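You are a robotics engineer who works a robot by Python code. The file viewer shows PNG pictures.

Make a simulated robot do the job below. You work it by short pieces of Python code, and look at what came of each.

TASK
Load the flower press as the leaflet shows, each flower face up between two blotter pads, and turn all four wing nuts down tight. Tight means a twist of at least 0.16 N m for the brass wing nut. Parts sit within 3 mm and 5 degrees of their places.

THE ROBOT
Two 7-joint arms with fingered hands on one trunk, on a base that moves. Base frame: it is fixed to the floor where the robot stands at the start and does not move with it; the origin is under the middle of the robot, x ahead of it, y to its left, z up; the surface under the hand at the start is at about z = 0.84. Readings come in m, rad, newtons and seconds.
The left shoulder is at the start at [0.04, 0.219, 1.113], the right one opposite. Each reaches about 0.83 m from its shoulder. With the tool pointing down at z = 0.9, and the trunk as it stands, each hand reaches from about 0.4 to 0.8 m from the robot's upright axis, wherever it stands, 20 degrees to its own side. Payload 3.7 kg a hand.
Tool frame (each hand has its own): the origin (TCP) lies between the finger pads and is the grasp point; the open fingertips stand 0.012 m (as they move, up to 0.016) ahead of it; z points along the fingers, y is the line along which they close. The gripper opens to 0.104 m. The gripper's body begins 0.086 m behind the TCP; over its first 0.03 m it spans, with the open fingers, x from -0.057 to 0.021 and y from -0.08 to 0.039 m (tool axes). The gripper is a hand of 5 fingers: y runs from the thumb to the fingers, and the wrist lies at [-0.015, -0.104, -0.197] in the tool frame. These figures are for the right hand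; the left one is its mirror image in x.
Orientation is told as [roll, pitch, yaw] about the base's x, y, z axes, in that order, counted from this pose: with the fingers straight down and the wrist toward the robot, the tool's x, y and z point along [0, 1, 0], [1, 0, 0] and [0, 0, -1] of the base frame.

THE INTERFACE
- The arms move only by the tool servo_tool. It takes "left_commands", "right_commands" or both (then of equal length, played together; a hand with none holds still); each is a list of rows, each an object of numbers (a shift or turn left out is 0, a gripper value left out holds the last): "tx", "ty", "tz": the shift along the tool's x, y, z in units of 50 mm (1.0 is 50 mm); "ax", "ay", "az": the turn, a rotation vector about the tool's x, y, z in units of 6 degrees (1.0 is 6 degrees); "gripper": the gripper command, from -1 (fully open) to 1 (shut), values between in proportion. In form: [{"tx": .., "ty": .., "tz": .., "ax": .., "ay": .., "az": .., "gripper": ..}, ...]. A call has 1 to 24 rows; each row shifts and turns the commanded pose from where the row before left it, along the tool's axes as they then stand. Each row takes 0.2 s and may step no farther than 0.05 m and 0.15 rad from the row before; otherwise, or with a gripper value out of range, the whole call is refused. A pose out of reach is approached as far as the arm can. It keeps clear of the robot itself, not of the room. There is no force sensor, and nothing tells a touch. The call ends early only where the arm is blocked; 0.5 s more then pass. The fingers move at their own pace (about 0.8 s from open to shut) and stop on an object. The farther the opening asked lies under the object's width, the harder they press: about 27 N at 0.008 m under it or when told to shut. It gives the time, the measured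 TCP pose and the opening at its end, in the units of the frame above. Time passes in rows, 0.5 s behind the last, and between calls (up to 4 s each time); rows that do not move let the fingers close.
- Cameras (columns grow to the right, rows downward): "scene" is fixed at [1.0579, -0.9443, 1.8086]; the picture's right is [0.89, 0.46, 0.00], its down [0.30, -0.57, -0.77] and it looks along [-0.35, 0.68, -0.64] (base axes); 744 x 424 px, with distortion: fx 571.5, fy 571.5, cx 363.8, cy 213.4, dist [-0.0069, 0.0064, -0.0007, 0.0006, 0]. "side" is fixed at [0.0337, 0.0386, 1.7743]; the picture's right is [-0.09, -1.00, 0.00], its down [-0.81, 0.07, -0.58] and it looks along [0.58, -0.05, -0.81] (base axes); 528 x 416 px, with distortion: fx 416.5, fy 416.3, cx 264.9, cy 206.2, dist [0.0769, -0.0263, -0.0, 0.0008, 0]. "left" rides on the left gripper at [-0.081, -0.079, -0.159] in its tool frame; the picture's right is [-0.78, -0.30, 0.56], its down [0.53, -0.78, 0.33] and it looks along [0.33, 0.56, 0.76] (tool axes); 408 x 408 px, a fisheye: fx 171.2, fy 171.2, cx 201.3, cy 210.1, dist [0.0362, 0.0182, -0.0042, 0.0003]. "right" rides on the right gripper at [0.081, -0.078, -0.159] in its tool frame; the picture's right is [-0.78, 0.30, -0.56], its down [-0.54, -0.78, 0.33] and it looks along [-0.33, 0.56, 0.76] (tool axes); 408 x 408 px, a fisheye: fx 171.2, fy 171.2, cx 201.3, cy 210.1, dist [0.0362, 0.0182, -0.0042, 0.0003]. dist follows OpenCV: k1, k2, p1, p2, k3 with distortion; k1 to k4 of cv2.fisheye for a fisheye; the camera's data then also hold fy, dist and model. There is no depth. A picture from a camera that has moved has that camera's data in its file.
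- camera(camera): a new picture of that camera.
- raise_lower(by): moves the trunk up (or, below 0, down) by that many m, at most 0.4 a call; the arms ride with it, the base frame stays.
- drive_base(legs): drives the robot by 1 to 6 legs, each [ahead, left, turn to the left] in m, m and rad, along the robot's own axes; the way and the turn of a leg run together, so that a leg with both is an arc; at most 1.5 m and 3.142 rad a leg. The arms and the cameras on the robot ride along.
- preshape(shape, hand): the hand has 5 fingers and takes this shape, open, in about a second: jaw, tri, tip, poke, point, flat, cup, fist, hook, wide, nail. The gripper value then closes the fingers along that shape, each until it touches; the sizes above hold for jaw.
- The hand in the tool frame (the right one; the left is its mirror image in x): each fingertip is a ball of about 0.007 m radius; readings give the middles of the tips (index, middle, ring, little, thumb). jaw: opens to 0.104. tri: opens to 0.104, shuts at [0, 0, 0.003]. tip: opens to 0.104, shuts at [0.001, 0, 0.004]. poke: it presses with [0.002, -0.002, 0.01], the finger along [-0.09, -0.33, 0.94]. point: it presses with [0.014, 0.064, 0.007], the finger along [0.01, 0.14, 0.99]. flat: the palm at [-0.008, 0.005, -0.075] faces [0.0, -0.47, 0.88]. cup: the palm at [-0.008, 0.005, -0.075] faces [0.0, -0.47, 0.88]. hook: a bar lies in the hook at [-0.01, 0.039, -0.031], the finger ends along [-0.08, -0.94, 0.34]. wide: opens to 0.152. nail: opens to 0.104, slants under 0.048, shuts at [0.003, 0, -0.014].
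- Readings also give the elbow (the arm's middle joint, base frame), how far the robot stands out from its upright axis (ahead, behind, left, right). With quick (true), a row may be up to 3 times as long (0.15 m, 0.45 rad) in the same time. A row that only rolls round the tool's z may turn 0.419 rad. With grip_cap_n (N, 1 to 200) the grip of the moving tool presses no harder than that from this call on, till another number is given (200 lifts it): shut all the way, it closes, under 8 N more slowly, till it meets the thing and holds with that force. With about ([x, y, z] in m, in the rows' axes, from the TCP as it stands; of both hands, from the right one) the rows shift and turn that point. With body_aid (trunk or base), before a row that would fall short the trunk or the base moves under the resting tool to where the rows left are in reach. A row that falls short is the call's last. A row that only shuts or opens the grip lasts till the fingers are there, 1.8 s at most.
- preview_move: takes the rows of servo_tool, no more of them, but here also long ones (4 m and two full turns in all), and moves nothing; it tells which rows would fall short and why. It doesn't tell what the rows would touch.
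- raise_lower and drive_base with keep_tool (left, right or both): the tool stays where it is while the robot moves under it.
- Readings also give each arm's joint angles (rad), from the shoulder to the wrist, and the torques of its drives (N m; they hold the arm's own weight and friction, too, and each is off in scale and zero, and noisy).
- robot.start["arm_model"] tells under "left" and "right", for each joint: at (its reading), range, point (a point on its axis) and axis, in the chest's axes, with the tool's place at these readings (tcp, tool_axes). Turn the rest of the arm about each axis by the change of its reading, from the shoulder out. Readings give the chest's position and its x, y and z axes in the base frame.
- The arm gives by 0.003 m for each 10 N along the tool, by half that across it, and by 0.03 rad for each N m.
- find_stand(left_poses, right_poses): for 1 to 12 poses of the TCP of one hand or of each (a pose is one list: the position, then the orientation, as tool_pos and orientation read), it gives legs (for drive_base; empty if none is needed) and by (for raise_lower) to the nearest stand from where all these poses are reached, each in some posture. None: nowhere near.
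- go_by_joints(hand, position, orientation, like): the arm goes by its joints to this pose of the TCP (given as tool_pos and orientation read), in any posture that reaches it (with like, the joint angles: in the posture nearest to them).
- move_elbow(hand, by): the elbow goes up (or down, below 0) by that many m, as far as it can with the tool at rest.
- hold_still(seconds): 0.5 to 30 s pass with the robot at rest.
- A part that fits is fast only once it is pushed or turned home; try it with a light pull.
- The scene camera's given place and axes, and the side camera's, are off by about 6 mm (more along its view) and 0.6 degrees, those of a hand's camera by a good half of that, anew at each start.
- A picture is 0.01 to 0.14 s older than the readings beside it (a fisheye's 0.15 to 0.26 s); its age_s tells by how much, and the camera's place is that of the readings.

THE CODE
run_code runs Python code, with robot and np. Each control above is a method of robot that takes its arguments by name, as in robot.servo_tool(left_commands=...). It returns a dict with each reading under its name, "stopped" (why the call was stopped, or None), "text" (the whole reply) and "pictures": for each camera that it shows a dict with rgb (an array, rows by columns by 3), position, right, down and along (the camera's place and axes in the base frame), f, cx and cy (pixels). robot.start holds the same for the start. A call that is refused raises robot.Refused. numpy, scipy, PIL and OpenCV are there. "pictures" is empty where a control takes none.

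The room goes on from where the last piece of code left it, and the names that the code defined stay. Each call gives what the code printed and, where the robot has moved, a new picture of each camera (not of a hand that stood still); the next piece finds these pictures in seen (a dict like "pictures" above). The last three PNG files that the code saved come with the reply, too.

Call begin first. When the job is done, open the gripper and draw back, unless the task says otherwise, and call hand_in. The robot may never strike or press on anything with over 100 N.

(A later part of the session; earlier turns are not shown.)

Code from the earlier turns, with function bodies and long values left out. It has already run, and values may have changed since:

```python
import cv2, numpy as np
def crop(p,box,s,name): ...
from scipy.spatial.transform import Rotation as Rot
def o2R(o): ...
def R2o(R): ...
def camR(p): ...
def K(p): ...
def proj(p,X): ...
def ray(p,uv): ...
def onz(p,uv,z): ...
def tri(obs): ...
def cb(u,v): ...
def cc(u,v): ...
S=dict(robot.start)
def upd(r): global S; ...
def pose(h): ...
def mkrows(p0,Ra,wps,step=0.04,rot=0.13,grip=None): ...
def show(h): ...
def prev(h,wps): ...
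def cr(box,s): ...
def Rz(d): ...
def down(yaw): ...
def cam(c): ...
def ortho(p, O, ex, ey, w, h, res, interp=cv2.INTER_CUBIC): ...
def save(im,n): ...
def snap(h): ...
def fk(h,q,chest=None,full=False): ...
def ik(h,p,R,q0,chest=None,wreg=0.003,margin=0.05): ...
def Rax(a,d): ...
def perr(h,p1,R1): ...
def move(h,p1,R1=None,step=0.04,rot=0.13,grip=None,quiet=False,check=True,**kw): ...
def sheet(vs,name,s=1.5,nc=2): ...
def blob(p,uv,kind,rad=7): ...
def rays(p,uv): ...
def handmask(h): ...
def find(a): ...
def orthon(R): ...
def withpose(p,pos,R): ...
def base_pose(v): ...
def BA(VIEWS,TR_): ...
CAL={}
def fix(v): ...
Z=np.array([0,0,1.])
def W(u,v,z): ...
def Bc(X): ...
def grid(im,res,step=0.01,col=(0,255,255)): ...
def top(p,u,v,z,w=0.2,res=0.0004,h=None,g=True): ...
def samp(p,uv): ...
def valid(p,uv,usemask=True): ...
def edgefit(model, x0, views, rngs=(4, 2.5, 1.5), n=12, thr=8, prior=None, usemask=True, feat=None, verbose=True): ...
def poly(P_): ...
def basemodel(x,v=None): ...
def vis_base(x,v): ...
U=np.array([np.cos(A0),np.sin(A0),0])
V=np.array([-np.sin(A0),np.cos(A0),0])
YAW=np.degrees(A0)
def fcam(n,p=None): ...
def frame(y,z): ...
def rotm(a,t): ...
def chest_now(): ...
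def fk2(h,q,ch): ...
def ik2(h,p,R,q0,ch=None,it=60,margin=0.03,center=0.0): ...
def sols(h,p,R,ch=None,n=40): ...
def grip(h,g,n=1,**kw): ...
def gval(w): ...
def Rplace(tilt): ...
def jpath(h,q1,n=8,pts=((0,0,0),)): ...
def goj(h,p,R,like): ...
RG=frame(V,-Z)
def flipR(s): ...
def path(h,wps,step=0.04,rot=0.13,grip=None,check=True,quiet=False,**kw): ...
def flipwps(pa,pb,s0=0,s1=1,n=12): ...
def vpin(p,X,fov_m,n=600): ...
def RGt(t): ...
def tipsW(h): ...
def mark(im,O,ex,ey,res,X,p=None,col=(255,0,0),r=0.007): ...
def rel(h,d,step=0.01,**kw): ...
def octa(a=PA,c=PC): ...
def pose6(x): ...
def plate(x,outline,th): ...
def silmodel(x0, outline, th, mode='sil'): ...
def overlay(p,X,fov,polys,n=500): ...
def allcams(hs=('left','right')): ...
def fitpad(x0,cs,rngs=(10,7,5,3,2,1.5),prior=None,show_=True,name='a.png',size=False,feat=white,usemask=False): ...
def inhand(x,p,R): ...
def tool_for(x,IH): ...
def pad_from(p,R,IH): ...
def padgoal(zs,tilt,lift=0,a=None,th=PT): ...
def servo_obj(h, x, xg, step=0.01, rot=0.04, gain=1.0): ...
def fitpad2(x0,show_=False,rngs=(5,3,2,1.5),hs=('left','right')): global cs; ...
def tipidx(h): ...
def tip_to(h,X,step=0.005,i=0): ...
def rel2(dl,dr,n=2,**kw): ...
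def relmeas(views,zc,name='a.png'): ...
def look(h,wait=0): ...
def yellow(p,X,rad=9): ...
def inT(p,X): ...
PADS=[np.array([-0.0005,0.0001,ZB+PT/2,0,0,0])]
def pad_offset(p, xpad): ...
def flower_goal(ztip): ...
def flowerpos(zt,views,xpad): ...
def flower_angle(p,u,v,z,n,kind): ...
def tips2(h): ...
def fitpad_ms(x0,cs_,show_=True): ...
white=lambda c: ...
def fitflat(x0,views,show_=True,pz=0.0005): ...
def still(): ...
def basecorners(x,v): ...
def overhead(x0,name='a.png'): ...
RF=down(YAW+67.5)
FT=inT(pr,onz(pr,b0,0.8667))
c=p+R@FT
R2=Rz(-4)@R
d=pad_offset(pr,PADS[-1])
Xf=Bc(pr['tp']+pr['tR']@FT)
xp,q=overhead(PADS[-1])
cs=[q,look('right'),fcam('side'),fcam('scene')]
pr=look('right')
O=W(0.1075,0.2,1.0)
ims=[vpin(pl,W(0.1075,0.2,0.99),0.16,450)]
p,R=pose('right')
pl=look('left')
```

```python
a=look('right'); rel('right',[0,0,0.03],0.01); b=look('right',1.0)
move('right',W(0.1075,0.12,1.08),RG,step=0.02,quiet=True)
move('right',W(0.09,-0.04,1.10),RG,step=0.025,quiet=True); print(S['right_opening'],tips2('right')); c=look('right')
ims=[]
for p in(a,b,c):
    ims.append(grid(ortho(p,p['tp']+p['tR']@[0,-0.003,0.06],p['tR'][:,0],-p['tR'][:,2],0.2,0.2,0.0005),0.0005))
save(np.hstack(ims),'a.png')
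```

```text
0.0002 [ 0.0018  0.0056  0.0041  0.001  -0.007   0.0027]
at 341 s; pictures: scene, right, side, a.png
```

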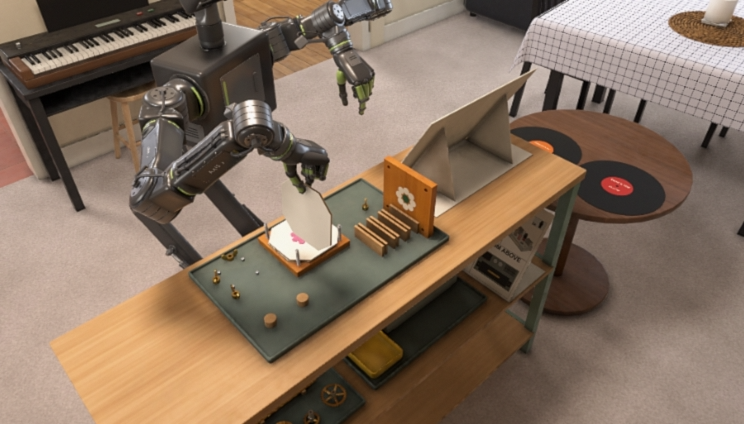

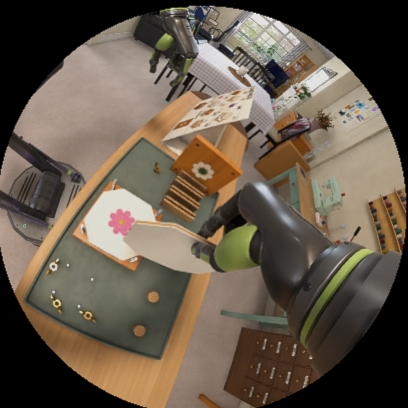

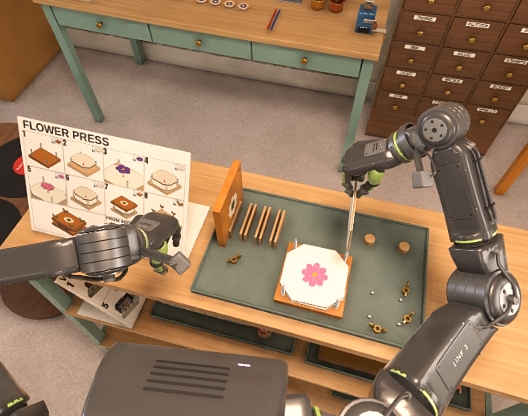

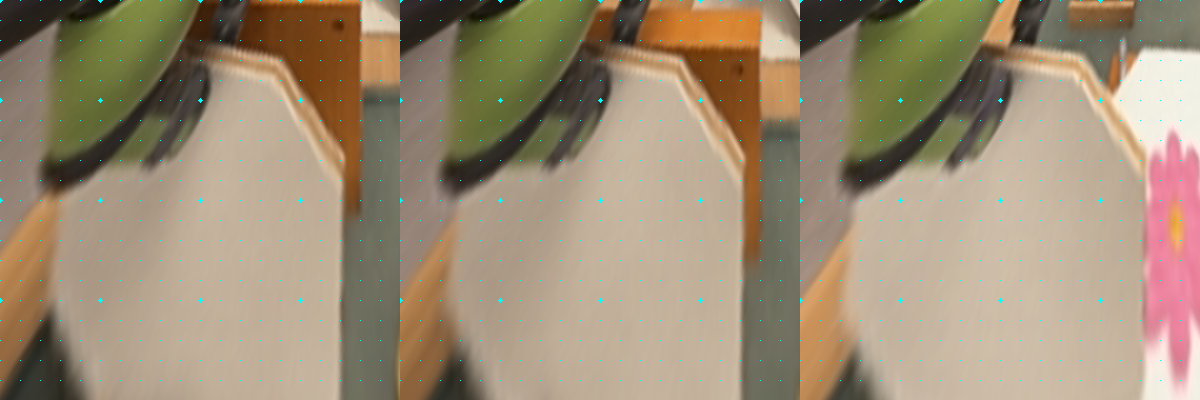

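```python
path('right',flipwps(W(0.09,-0.04,1.10),W(0.01,-0.08,1.0),0,1,24),rot=0.135); print(S['right_opening'],tips2('right'))
move('left',W(-0.05,0.14,1.08),down(YAW),quiet=True)
cs=allcams(); xp=fitpad_ms([0.008,-0.01,1.005,0.08,0,0],cs); print(Bc(pose('right')[0]))
```

```text
right pos [ 0.4341 -0.1939  1.0005] ori [2.278 1.568 0.351] open 0.0002 q [0.867, 1.73, -0.984, 1.943, 2.519, -1.011, 1.834] t 346.5
0.0002 [ 0.0005  0.006   0.0039  0.0017 -0.0082  0.0026]
pad [   8.9   -9.4 1002.5] [1.2 3.8 0.8]
[ 0.0092 -0.0783  1.0014]
at 348 s; pictures: scene, right, left, side, a.png
```

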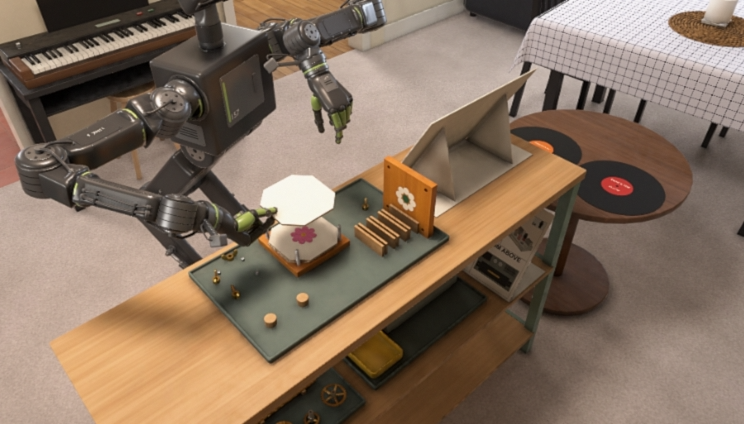

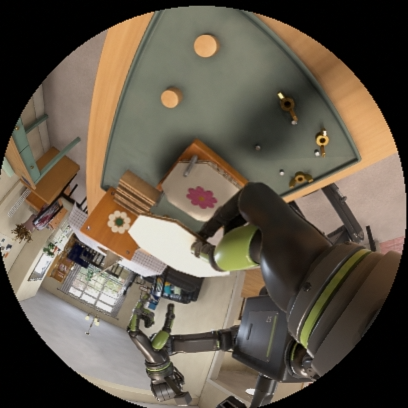

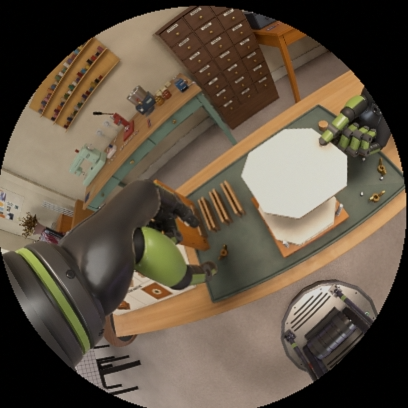

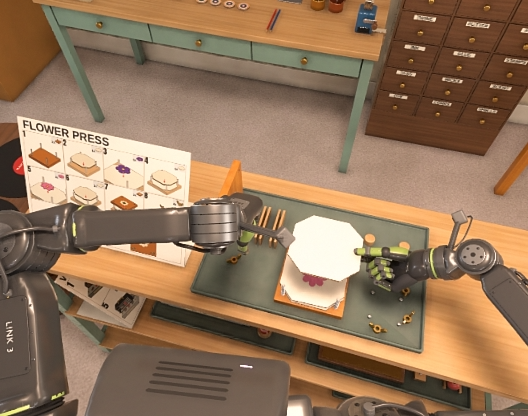

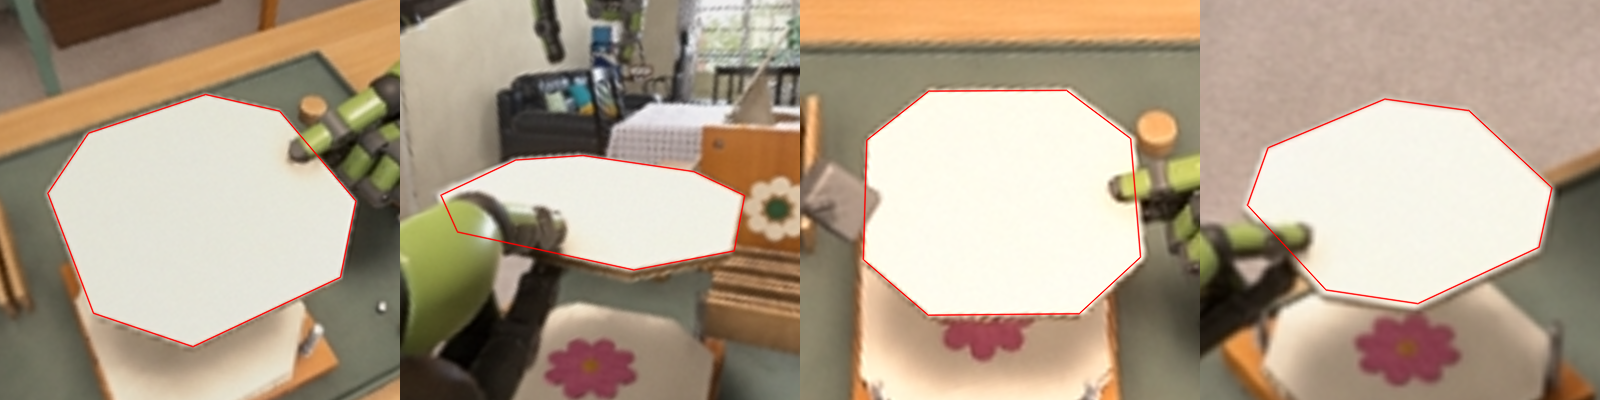

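```python
Z2=0.8807; TI=12.5
xg=padgoal(Z2,TI,0.045); servo_obj('right',xp,xg,step=0.015,rot=0.06)
move('left',W(0.0,0.095,1.0),down(YAW),quiet=True)
xp=fitpad2(xg)
for lift in(0.018,0.004):
    xg=padgoal(Z2,TI,lift); servo_obj('right',xp,xg); upd(robot.hold_still(seconds=0.5)); xp=fitpad2(xg,rngs=(3,2,1.5))
tl=np.array(S['left_fingertips'])[[0,4]]; print(tl)
RL2=Rax(V,-0)@down(YAW); off=tl.mean(0)
move('left',W(0,0.066,0.96)-RL2@off,RL2,quiet=True)
move('left',W(0,0.066,0.912)-RL2@off,RL2,step=0.012,quiet=True); upd(robot.hold_still(seconds=0.5))
xp=fitpad2(xp,True,rngs=(3,2,1.5)); print(padgoal(Z2,TI)*1000,Bc(tipsW('left'))[[0,4]],Bc(tipsW('right'))[[0,4]])
```

```text
pad [ -2.1   0.9 945.4] [-11.   -4.3   1.8]
pad [  0.5   2.6 916.6] [-12.5  -0.3  -0.4]
pad [  0.9   2.5 904.9] [-12.9  -0.4   0.1]
[[ 0.0001  0.0294  0.005 ]
 [-0.0002 -0.0302  0.0032]]
pad [  1.    2.2 903.5] [-13.3  -3.8   1.7]
[   0.        2.4082  899.6887 -218.1662    0.        0.    ] [[ 0.0298  0.0654  0.9091]
 [-0.0298  0.065   0.9112]] [[ 0.0037 -0.0616  0.9124]
 [ 0.0026 -0.0588  0.926 ]]
at 356 s; pictures: scene, right, left, side, a.png
```

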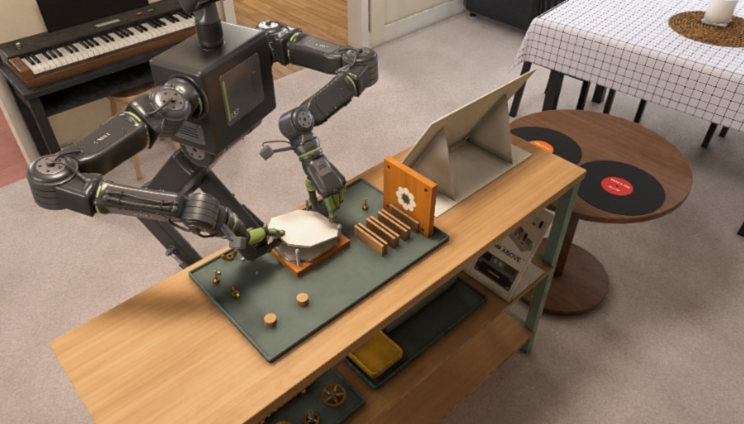

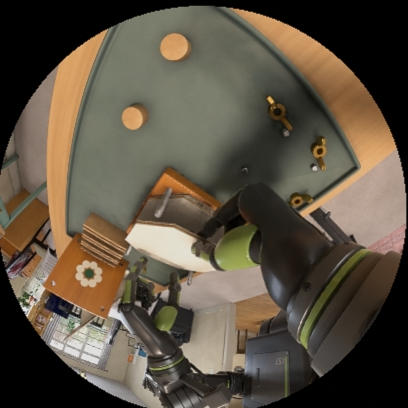

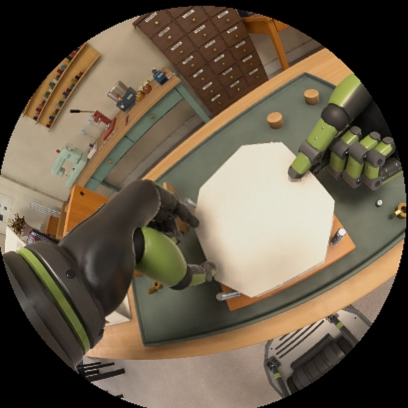

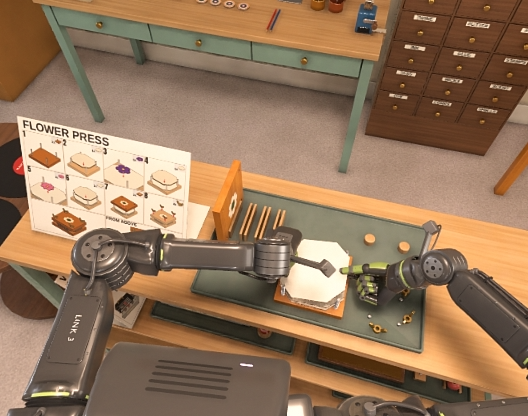

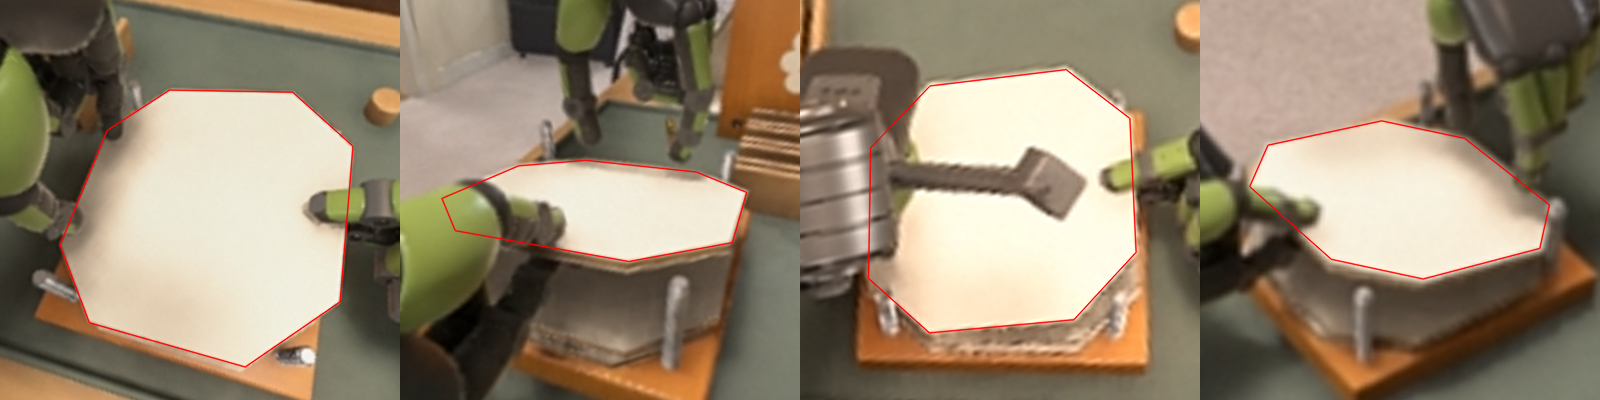

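```python
RL2=Rax(V,-1.9)@down(YAW)
xp=fitpad2(xp,rngs=(3,2,1.5))
xg=padgoal(Z2,TI,0.002); xg[0]+=0.0003; servo_obj('right',xp,xg,step=0.003,rot=0.02)
move('left',W(0,0.0655,0.903)-RL2@off,RL2,step=0.006,quiet=True); upd(robot.hold_still(seconds=0.3+0.2))
xp=fitpad2(xg,True,rngs=(3,2,1.5)); print(xg*1000,Bc(tipsW('left'))[[0,4]])
```

```text
pad [  1.2   2.4 903.6] [-13.4  -3.9   1.7]
pad [  0.6   1.9 902.4] [-12.1   0.3  -1.2]
[   0.3       2.4082  901.6887 -218.1662    0.        0.    ] [[ 0.0299  0.0655  0.903 ]
 [-0.0297  0.0651  0.9028]]
at 359 s; pictures: scene, right, left, side, a.png
```

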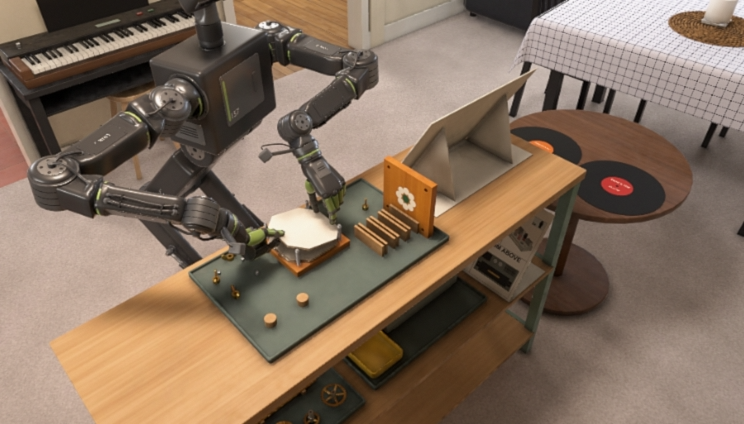

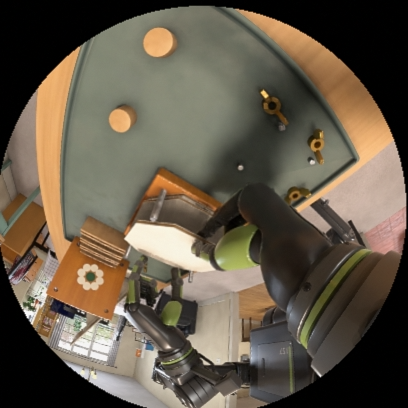

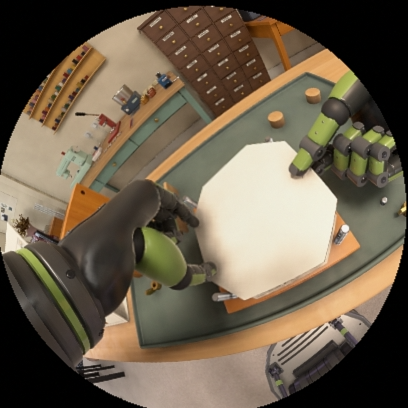

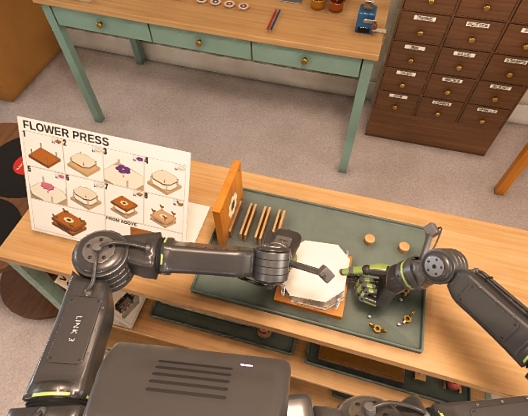

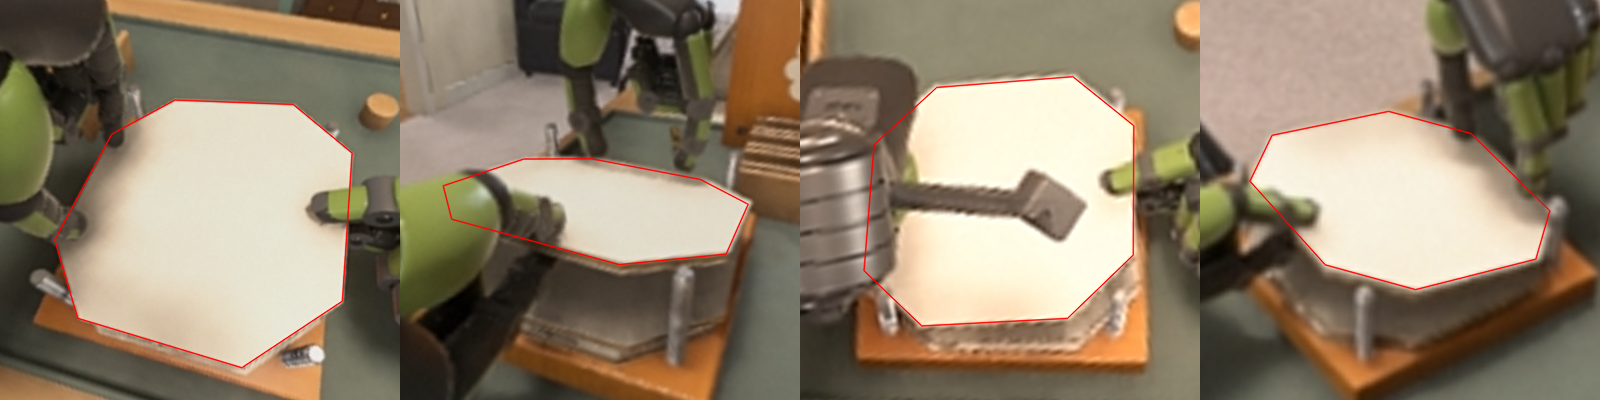

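```python
def tq(h,n=3):
    return np.mean([upd(robot.hold_still(seconds=0.5))[h+'_joint torques'] for i in range(n)],0)
xg=padgoal(Z2,12.3,-0.0005); xg[0]+=0.0003; xg[1]+=0.0003; servo_obj('right',xp,xg,step=0.0015,rot=0.01)
xp=fitpad2(xg,rngs=(2.5,1.5))
rel('left',[0,0,-0.004],0.002); q0=tq('left'); print(Bc(tipsW('left'))[[0,4],2],q0)
for k in range(4):
    rel('left',[0,0,-0.0016],0.0008); print(Bc(tipsW('left'))[[0,4],2],(tq('left',2)-q0).round(2))
    xp=fitpad2(xp,k==3,rngs=(2.5,1.5))
```

```text
pad [  0.6   2.4 898.9] [-12.3   0.1  -0.2]
[0.8994 0.8991] [14.8433 -0.6033  7.84    0.0067 -0.75   -0.1933  0.1567]
[0.8979 0.8977] [ 0.23  0.07  0.09  0.53  0.05 -0.04  0.02]
pad [  0.5   3.1 898.2] [-12.5   0.6   0.2]
[0.8949 0.8947] [-0.07 -0.07 -0.22 -0.06  0.06 -0.03  0.02]
pad [  0.7   3.3 897.2] [-13.3   0.1   0.2]
[0.8942 0.894 ] [ 0.03  0.13 -0.71  0.31  0.19 -0.07  0.02]
pad [  0.5   2.9 897.3] [-13.3  -0.2   0.3]
[0.8945 0.8945] [-1.29  0.47 -1.47  0.01  0.26 -0.16  0.02]
pad [  0.3   2.8 897.6] [-13.6  -0.3  -0. ]
at 369 s; pictures: scene, right, left, side, a.png
```

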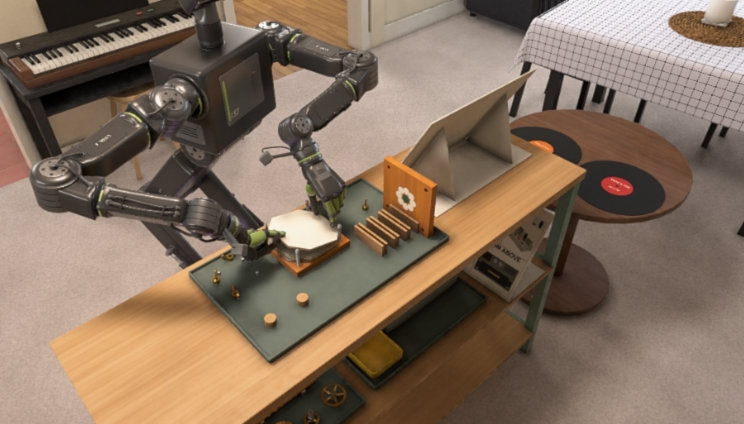

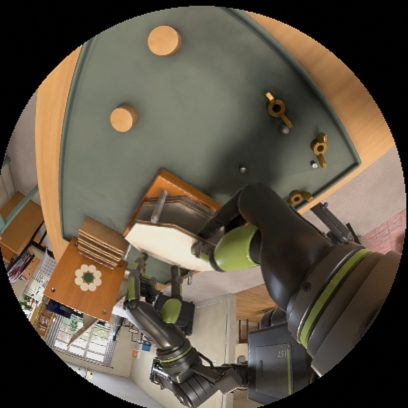

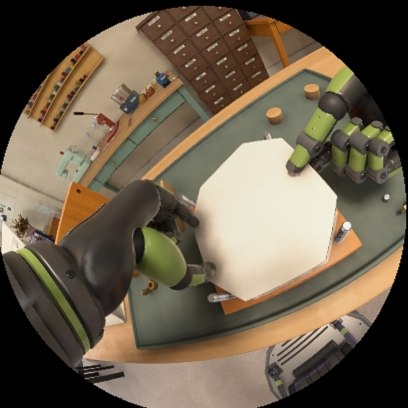

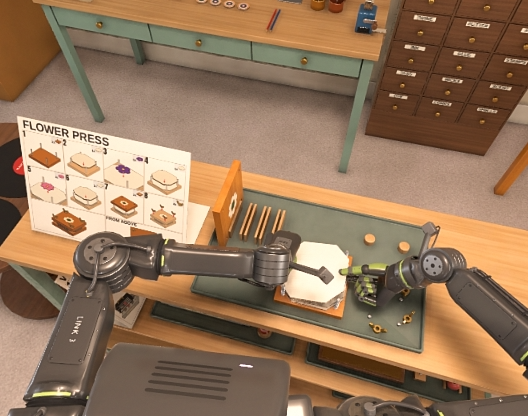

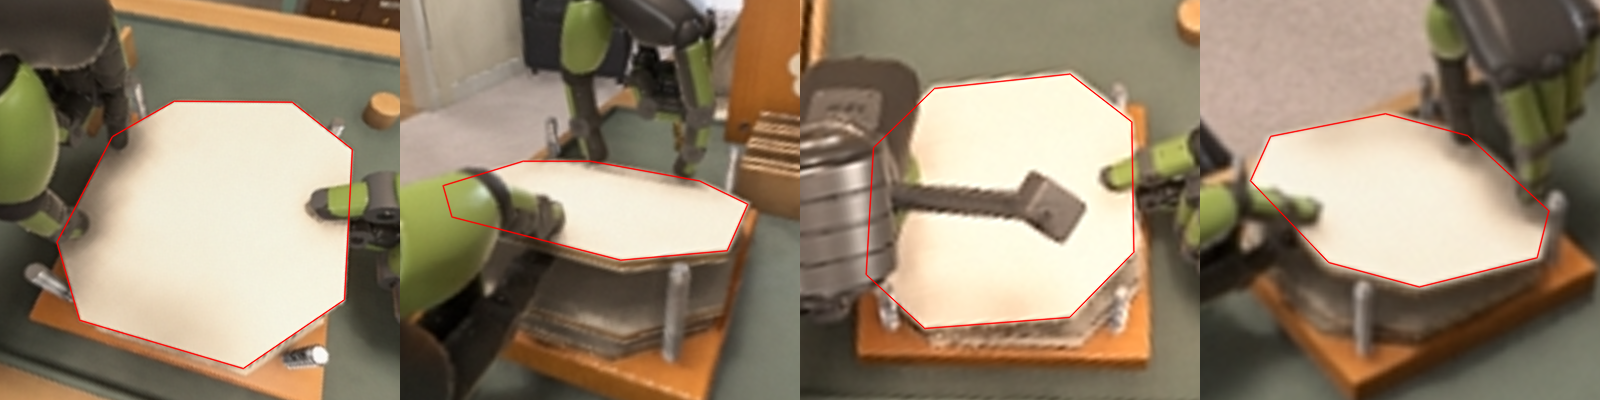

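```python
grip('right',gval(0.011),1); xp=fitpad2(xp,rngs=(3,2,1.5)); print(Bc(tipsW('right'))[[0,4]])
rel('right',-0.005*V-0.002*Z,0.001); xp=fitpad2(xp,rngs=(4,3,2,1.5)); print(Bc(tipsW('right'))[0])
rel('right',-0.005*V-0.004*Z,0.001); xp=fitpad2(xp,True,rngs=(5,3,2,1.5)); print(Bc(tipsW('right'))[0],(tq('left',2)-q0).round(2))
```

```text
pad [ -0.4   1.2 894.2] [-10.9  -0.3  -0.8]
[[-0.0002 -0.0619  0.8984]
 [ 0.0027 -0.0568  0.9263]]
pad [  0.2   0.6 894.8] [-11.2  -0.3  -1. ]
[ 0.002  -0.0679  0.8996]
pad [  0.1   1.1 892.1] [-9.1 -0.4 -1.1]
[ 0.0017 -0.0729  0.8962] [-0.97  0.5  -1.15  0.27  0.29  0.1  -0.01]
at 375 s; pictures: scene, right, side, a.png
```

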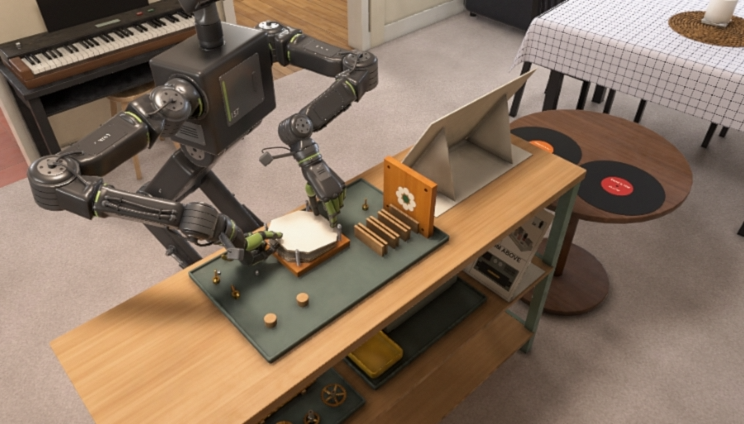

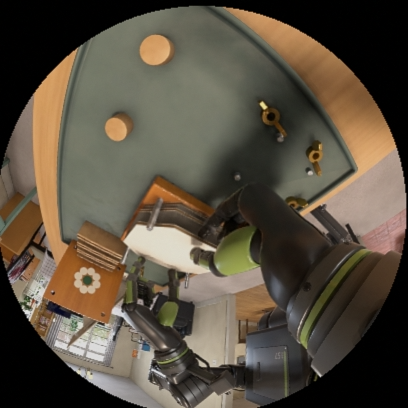

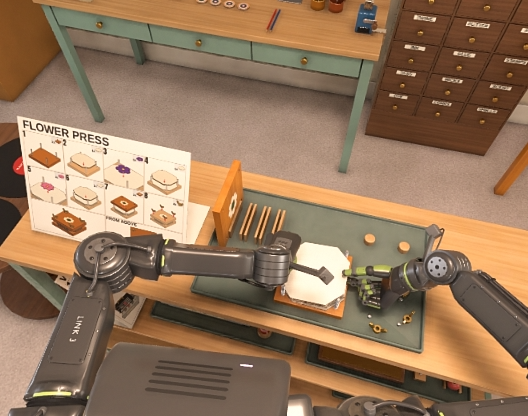

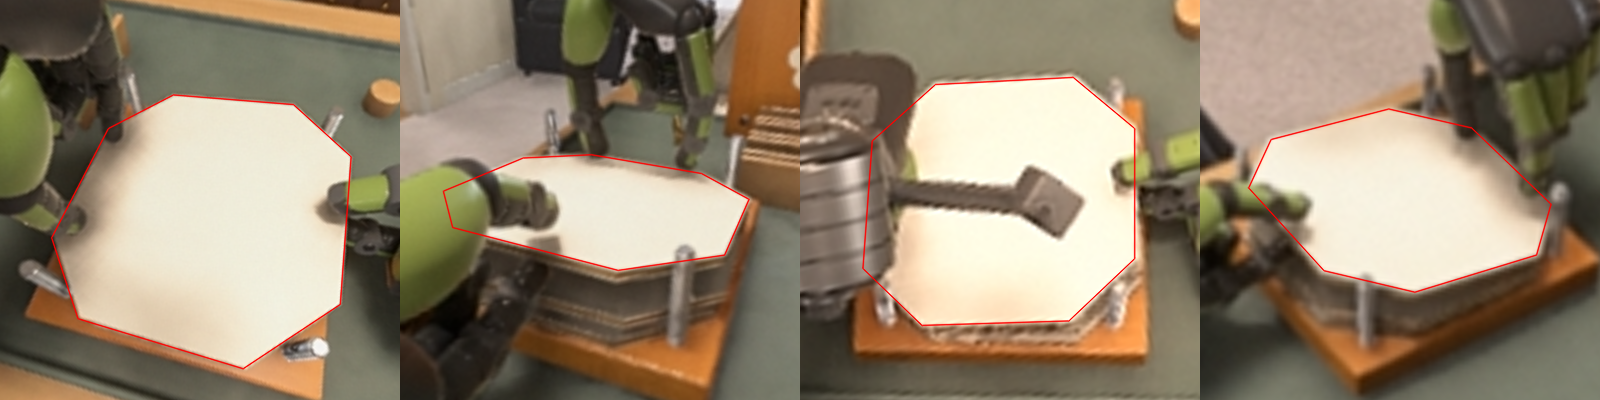

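```python
rel('right',-0.004*V-0.0015*Z,0.0005); xp=fitpad2(xp,rngs=(6,4,3,2,1.5)); print(Bc(tipsW('right'))[0])
rel('right',-0.005*V-0.001*Z,0.0005); rel('right',-0.008*V,0.002); xp=fitpad2(padgoal(0.879,4),rngs=(6,4,3,2,1.5)); print(Bc(tipsW('right'))[0])
rel('left',[0,0,0.008],0.0005); rel('left',[0,0,0.03],0.01)
xp=fitpad2([0,0,0.8855,0,0,0],True,rngs=(3,2,1.5)); pr_low=cs[1]; pl_low=cs[0]
rel('right',-0.02*V+0.06*Z,0.02)
move('right',W(0.0,-0.15,0.99),Rplace(0),quiet=True)
xp,q=overhead(xp,'b.png')
save(np.vstack([vpin(pr_low,W(0.02,-0.06,0.878),0.12,900)[280:620],vpin(pl_low,W(-0.05,0.0,0.878),0.18,900)[280:720]]),'c.png')
```

```text
pad [ -0.2   0.7 891.2] [-8.4 -0.4 -1.2]
[ 0.001  -0.0768  0.8945]
pad [  0.7   0.3 886.2] [-3.8 -1.5 -0.6]
[ 0.0026 -0.0898  0.8932]
pad [  1.    0.3 884.4] [-0.2 -0.3 -0.1]
base seen at [ -0.1   0.2 865.9] -0.1
pad [  0.9   0.9 885.3] [-0.2 -0.3 -0.3]
at 392 s; pictures: scene, right, left, side, a.png, b.png, c.png
```

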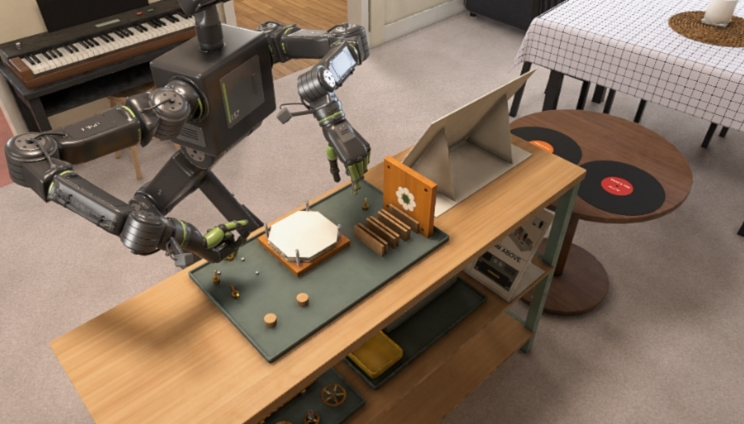

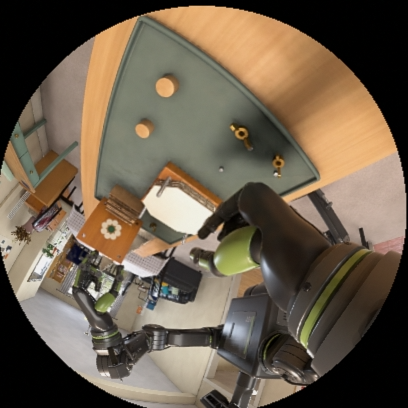

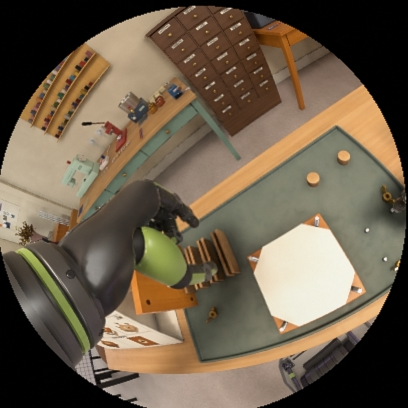

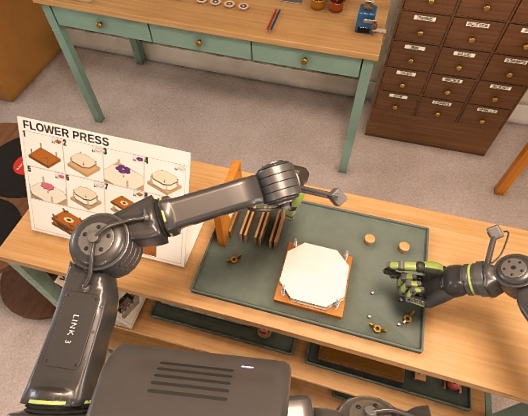

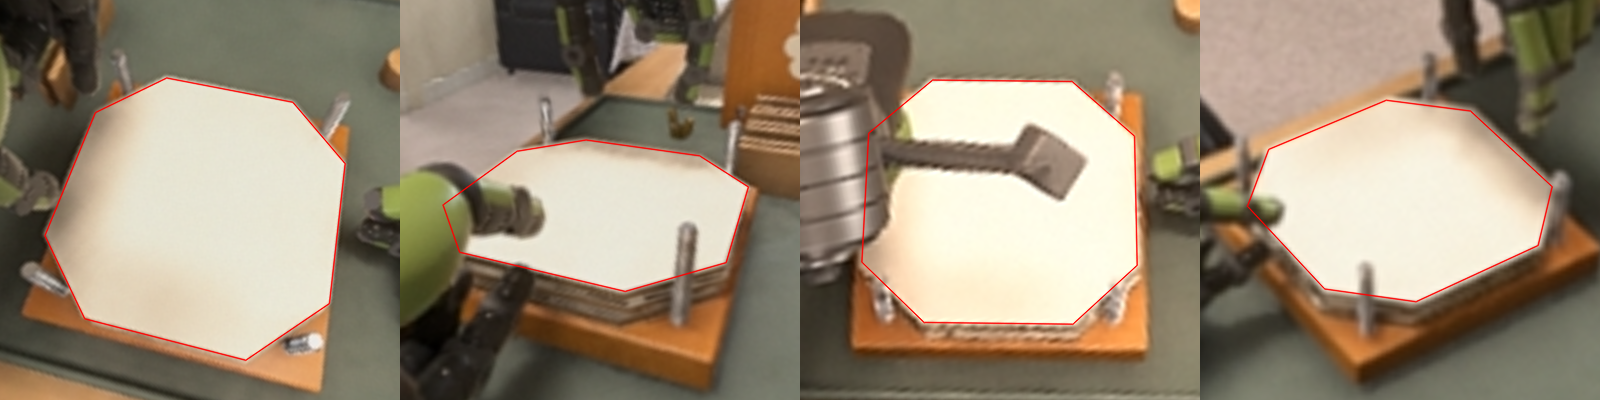

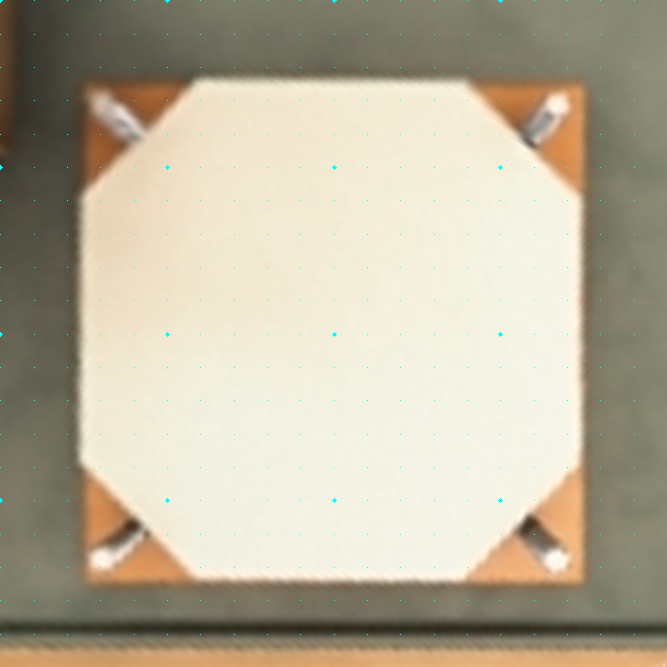

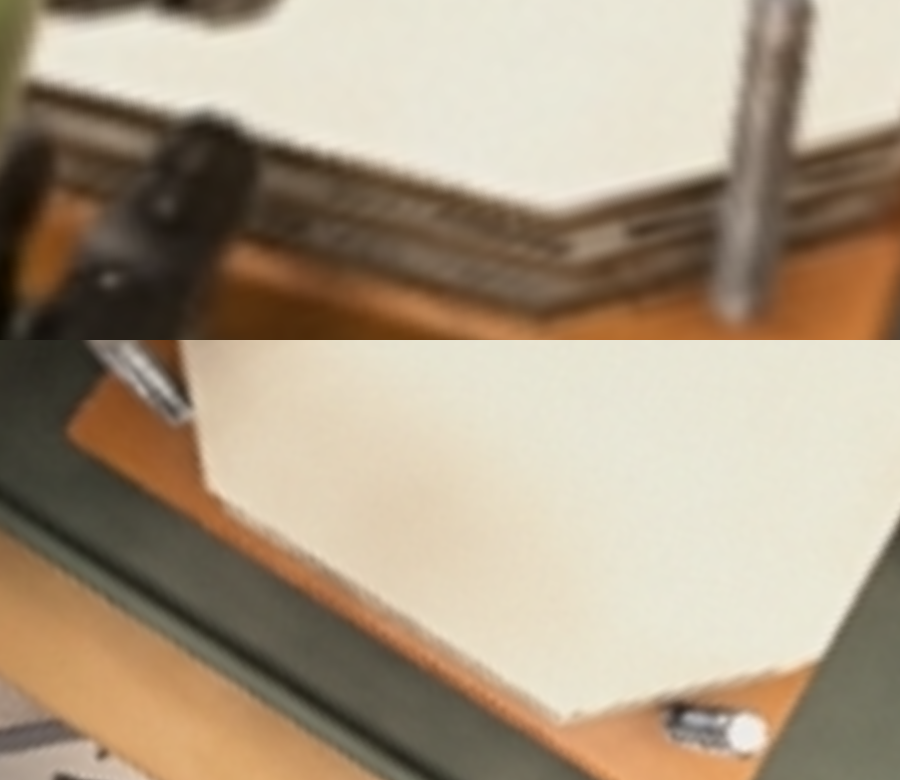

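```python
PADS.append(xp.copy())
move('right',W(0.04,-0.17,1.04),Rplace(0),quiet=True)
path('right',flipwps(W(0.04,-0.17,1.04),W(0.1,-0.25,1.06),1,0),rot=0.135,quiet=True)
move('right',W(0.08,-0.33,1.06),down(YAW+60))
move('left',W(-0.03,0.03,1.10),down(YAW))
# bench edge
print([Bc(onz(q,proj(q,W(u,0,0.845))[0],0.845)) for u in(-0.13,)])
save(top(q,-0.1,0,0.845,0.2,0.0005,0.14),'a.png')
RS=frame(-V,U); q0_=np.array(S['left_joint angles']); Ra=pose('left')[1]; pa=pose('left')[0]
rv=Rot.from_matrix(RS@Ra.T).as_rotvec(); qq=q0_
for s in np.linspace(0,1,9):
    qq,e,el=ik2('left',pa+(W(-0.03,-0.05,1.08)-pa)*s,Rot.from_rotvec(rv*s).as_matrix()@Ra,qq); print(qq.round(2),round(e,4),Bc(el).round(2))
for cpos,yw in(((-0.18,0,0.877),0),((-0.17,0.09,0.877),-15),((-0.17,-0.09,0.877),0)):
    R_=Rz(yw)@RS; p_=W(*cpos)-R_@CAL['left'][0]; q2,e,el=ik2('left',p_,R_,qq); print(Bc(p_),q2.round(2),round(e,4),Bc(el).round(2))
```

```text
right pos [ 0.4154 -0.4534  1.0618] ori [0.004 0.002 0.689] open 0.0104 q [1.145, 1.548, -0.613, 1.264, 1.925, -1.682, -0.855] t 399.6
left pos [ 0.4373 -0.0793  1.0999] ori [ 0.003 -0.002 -0.36 ] open 0.0414 q [2.112, -0.138, -1.501, 1.482, -1.665, 1.429, -1.817] t 401.0
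[array([-0.13 , -0.   ,  0.845])]
[ 2.11 -0.14 -1.51  1.47 -1.67  1.43 -1.82] 0.0 [-0.23  0.32  1.28]
[ 2.16 -0.18 -1.55  1.56 -1.79  1.38 -1.88] 0.0 [-0.24  0.31  1.29]
[ 2.21 -0.21 -1.6   1.65 -1.93  1.34 -1.92] 0.0 [-0.24  0.29  1.3 ]
[ 2.25 -0.24 -1.66  1.74 -2.08  1.29 -1.95] 0.0 [-0.25  0.28  1.31]
[ 2.29 -0.27 -1.73  1.82 -2.26  1.26 -1.97] 0.0 [-0.25  0.27  1.31]
[ 2.33 -0.3  -1.8   1.9  -2.45  1.22 -1.99] 0.0 [-0.26  0.26  1.32]
[ 2.36 -0.33 -1.89  1.95 -2.66  1.2  -2.01] 0.0 [-0.26  0.25  1.32]
[ 2.44 -0.37 -1.99  1.98 -2.83  1.15 -2.  ] 0.0059 [-0.28  0.23  1.33]
[ 2.54 -0.37 -2.    1.99 -2.83  1.01 -2.12] 0.0398 [-0.26  0.24  1.32]
[-0.0281 -0.0763  0.9618] [ 2.1  -0.37 -2.04  1.9  -2.83  1.07 -2.43] 0.0959 [-0.19  0.26  1.17]
[-0.043  -0.0231  0.9618] [ 1.81 -0.01 -1.82  2.   -2.83  0.71 -2.97] 0.1041 [-0.21  0.37  1.19]
[-0.0181 -0.1663  0.9618] [ 1.73 -0.37 -1.78  1.66 -2.83  0.87 -2.97] 0.0964 [-0.19  0.26  1.16]
at 401 s; pictures: scene, right, left, side, a.png
```

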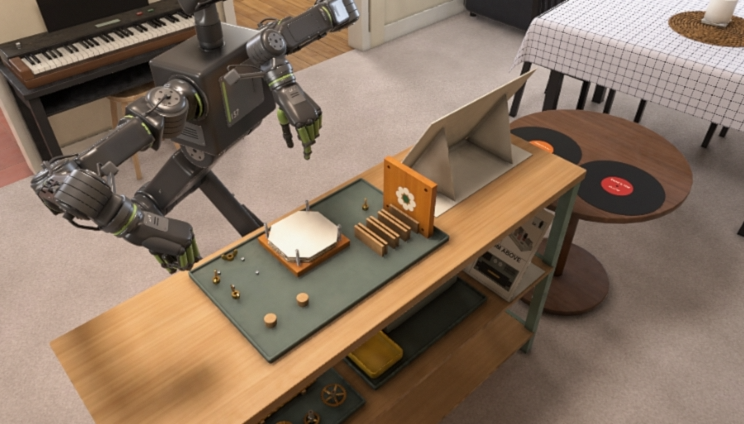

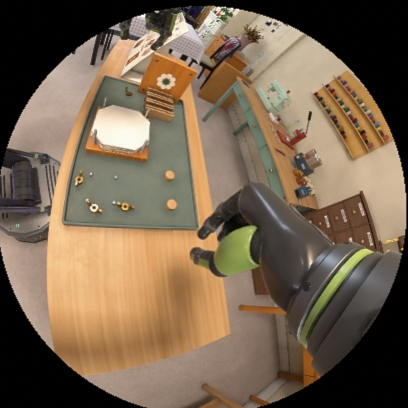

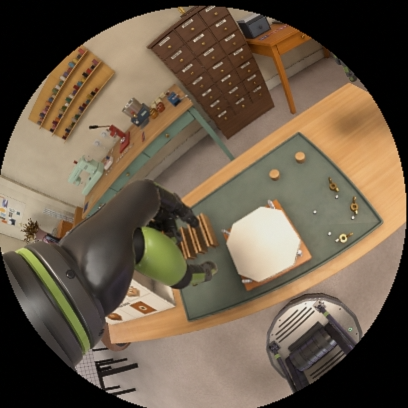

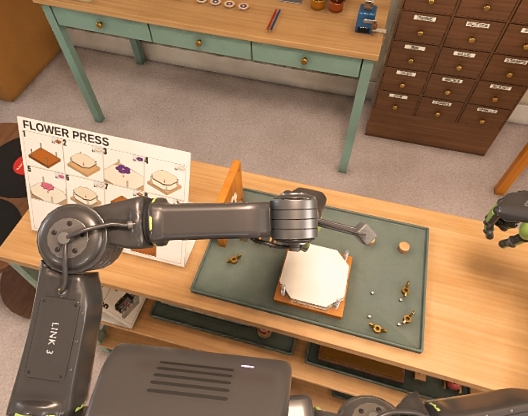

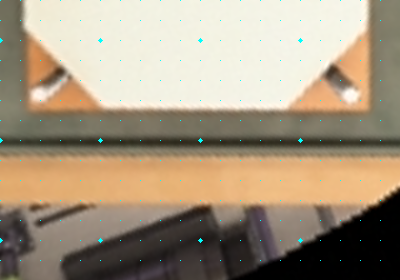

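```python
move('left',W(-0.08,0.08,1.16),down(YAW+20))
ql=np.array(S['left_joint angles']); qf=ql.copy(); qf[4]+=np.pi; qf[5]*=-1; qf[6]+=np.pi
jpath('left',qf)
pa,Ra=pose('left'); rv=Rot.from_matrix(RS@Ra.T).as_rotvec(); qq=qf
for s in np.linspace(0,1,5):
    qq,e,el=ik2('left',pa+(W(-0.03,-0.05,1.08)-pa)*s,Rot.from_rotvec(rv*s).as_matrix()@Ra,qq); print(qq.round(2),round(e,4),Bc(el).round(2))
for cpos,yw in(((-0.18,0,0.877),0),((-0.17,0.09,0.877),-10),((-0.17,-0.09,0.877),0)):
    R_=Rz(yw)@RS; p_=W(*cpos)-R_@CAL['left'][0]; q2,e,el=ik2('left',p_,R_,qq); print(Bc(p_),q2.round(2),round(e,4),Bc(el).round(2))
```

```text
left pos [ 0.406  -0.0124  1.1581] ori [-0.004  0.002  0.006] open 0.0414 q [2.346, -0.037, -1.513, 1.578, -1.44, 1.62, -1.513] t 402.1
0.0 [array([-0.083,  0.083,  1.16 ])] cam [-0.13 -0.02  1.31] elbow [-0.28  0.34  1.34]
0.12 [array([-0.134, -0.034,  1.161])] cam [-0.12 -0.03  1.35] elbow [-0.28  0.34  1.34]
0.25 [array([-0.166, -0.12 ,  1.227])] cam [-0.09 -0.    1.36] elbow [-0.28  0.34  1.34]
0.38 [array([-0.149, -0.155,  1.313])] cam [-0.09  0.02  1.32] elbow [-0.28  0.34  1.34]
0.5 [array([-0.089, -0.14 ,  1.366])] cam [-0.11  0.03  1.28] elbow [-0.28  0.34  1.34]
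0.62 [array([-0.024, -0.092,  1.358])] cam [-0.16  0.    1.26] elbow [-0.28  0.34  1.34]
0.75 [array([ 0.008, -0.032,  1.299])] cam [-0.18 -0.03  1.29] elbow [-0.28  0.34  1.34]
0.88 [array([-0.013,  0.028,  1.22 ])] cam [-0.16 -0.04  1.32] elbow [-0.28  0.34  1.34]
1.0 [array([-0.083,  0.083,  1.16 ])] cam [-0.13 -0.02  1.31] elbow [-0.28  0.34  1.34]
[ 2.34 -0.05 -1.52  1.57  1.7  -1.62  1.63] 0.0 [-0.28  0.34  1.34]
[ 2.42 -0.17 -1.59  1.72  1.4  -1.5   1.46] 0.0 [-0.29  0.29  1.35]
[ 2.49 -0.28 -1.72  1.88  1.03 -1.37  1.37] 0.0 [-0.29  0.25  1.35]
[ 2.52 -0.37 -1.9   1.99  0.57 -1.26  1.3 ] 0.0 [-0.3   0.23  1.35]
[ 2.37 -0.37 -2.08  2.    0.02 -1.14  1.06] 0.0 [-0.26  0.24  1.32]
[-0.0281 -0.0763  0.9618] [ 1.69 -0.37 -2.12  1.82 -0.27 -1.24  0.64] 0.0 [-0.19  0.27  1.14]
[-0.0336 -0.0116  0.9618] [ 2.04 -0.37 -2.44  1.99 -0.49 -1.28  1.19] 0.0 [-0.21  0.26  1.24]
[-0.0181 -0.1663  0.9618] [ 0.88 -0.37 -1.63  1.5  -0.56 -0.89 -0.2 ] 0.0325 [-0.31  0.22  0.88]
at 402 s; pictures: scene, left, side
```

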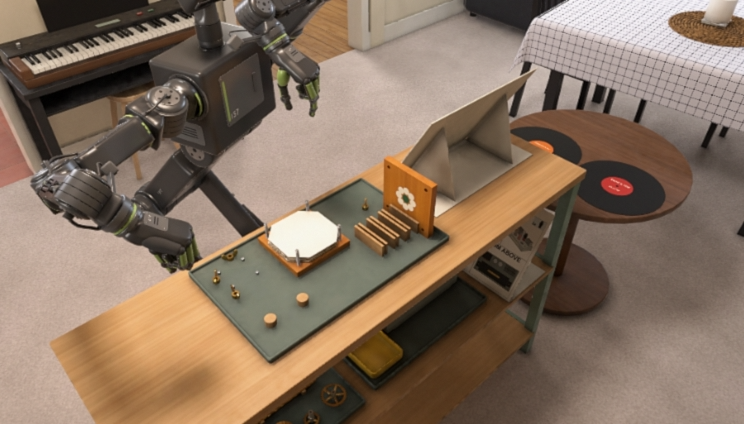

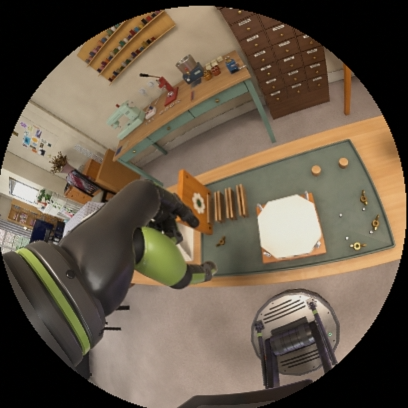

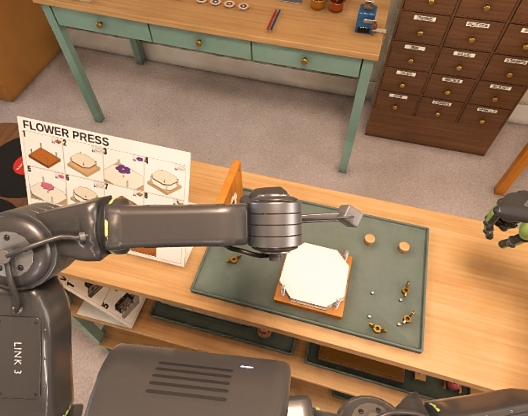

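```python
goj('left',pa,Ra,qf)
def drive_to(u,v,head=None):
    x,y,th=S['robot x, y, heading']; tgt=W(u,v,0); d=Rz(-np.degrees(th))@np.array([tgt[0]-x,tgt[1]-y,0])
    assert head is None
    r=upd(robot.drive_base(legs=[[float(d[0]),float(d[1]),float(-th)]])); x,y,th=S['robot x, y, heading']; print('robot',Bc([x,y,0])[:2],th)
print(Bc([*S['robot x, y, heading'][:2],0]))
drive_to(-0.52,-0.10)
pa,Ra=pose('left'); rv=Rot.from_matrix(RS@Ra.T).as_rotvec(); qq=np.array(S['left_joint angles']); print(Bc(pa))
for s in np.linspace(0,1,5):
    qq,e,el=ik2('left',pa+(W(-0.03,-0.07,1.08)-pa)*s,Rot.from_rotvec(rv*s).as_matrix()@Ra,qq); print(qq.round(2),round(e,4),Bc(el).round(2))
for cpos,yw in(((-0.18,0,0.877),0),((-0.17,0.09,0.877),0),((-0.17,-0.09,0.877),0)):
    R_=Rz(yw)@RS; p_=W(*cpos)-R_@CAL['left'][0]; q2,e,el=ik2('left',p_,R_,qq); print(Bc(p_),q2.round(2),round(e,4),Bc(el).round(2))
```

```text
left pos [ 0.4049 -0.0133  1.1578] ori [-0.006  0.005  0.003] open 0.0413 q [2.313, -0.04, -1.48, 1.573, 1.672, -1.651, 1.63] t 407.5
[-0.4706  0.0728  0.    ]
robot [-0.5134 -0.1028] 0.008
[-0.1278 -0.0896  1.1584]
[ 2.31 -0.04 -1.49  1.57  1.67 -1.65  1.63] 0.0 [-0.32  0.16  1.33]
[ 2.35 -0.06 -1.6   1.79  1.33 -1.52  1.43] 0.0 [-0.33  0.16  1.34]
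[ 2.37 -0.04 -1.78  2.03  0.88 -1.35  1.31] 0.0 [-0.33  0.16  1.34]
[ 2.34 -0.01 -2.06  2.17  0.27 -1.2   1.23] 0.0 [-0.33  0.18  1.33]
[ 2.27  0.07 -2.34  2.11 -0.45 -0.98  1.16] 0.0002 [-0.32  0.21  1.31]
[-0.0281 -0.0763  0.9618] [ 1.95 -0.06 -2.48  1.99 -0.59 -1.19  1.11] 0.0 [-0.26  0.19  1.22]
[-0.0181  0.0137  0.9618] [ 1.92  0.23 -2.53  1.99 -0.88 -1.04  1.18] 0.0 [-0.3   0.28  1.21]
[-0.0181 -0.1663  0.9618] [ 1.94 -0.31 -2.37  1.82 -0.38 -1.17  1.07] 0.0 [-0.25  0.11  1.21]
at 410 s; pictures: scene, right, left, side
```

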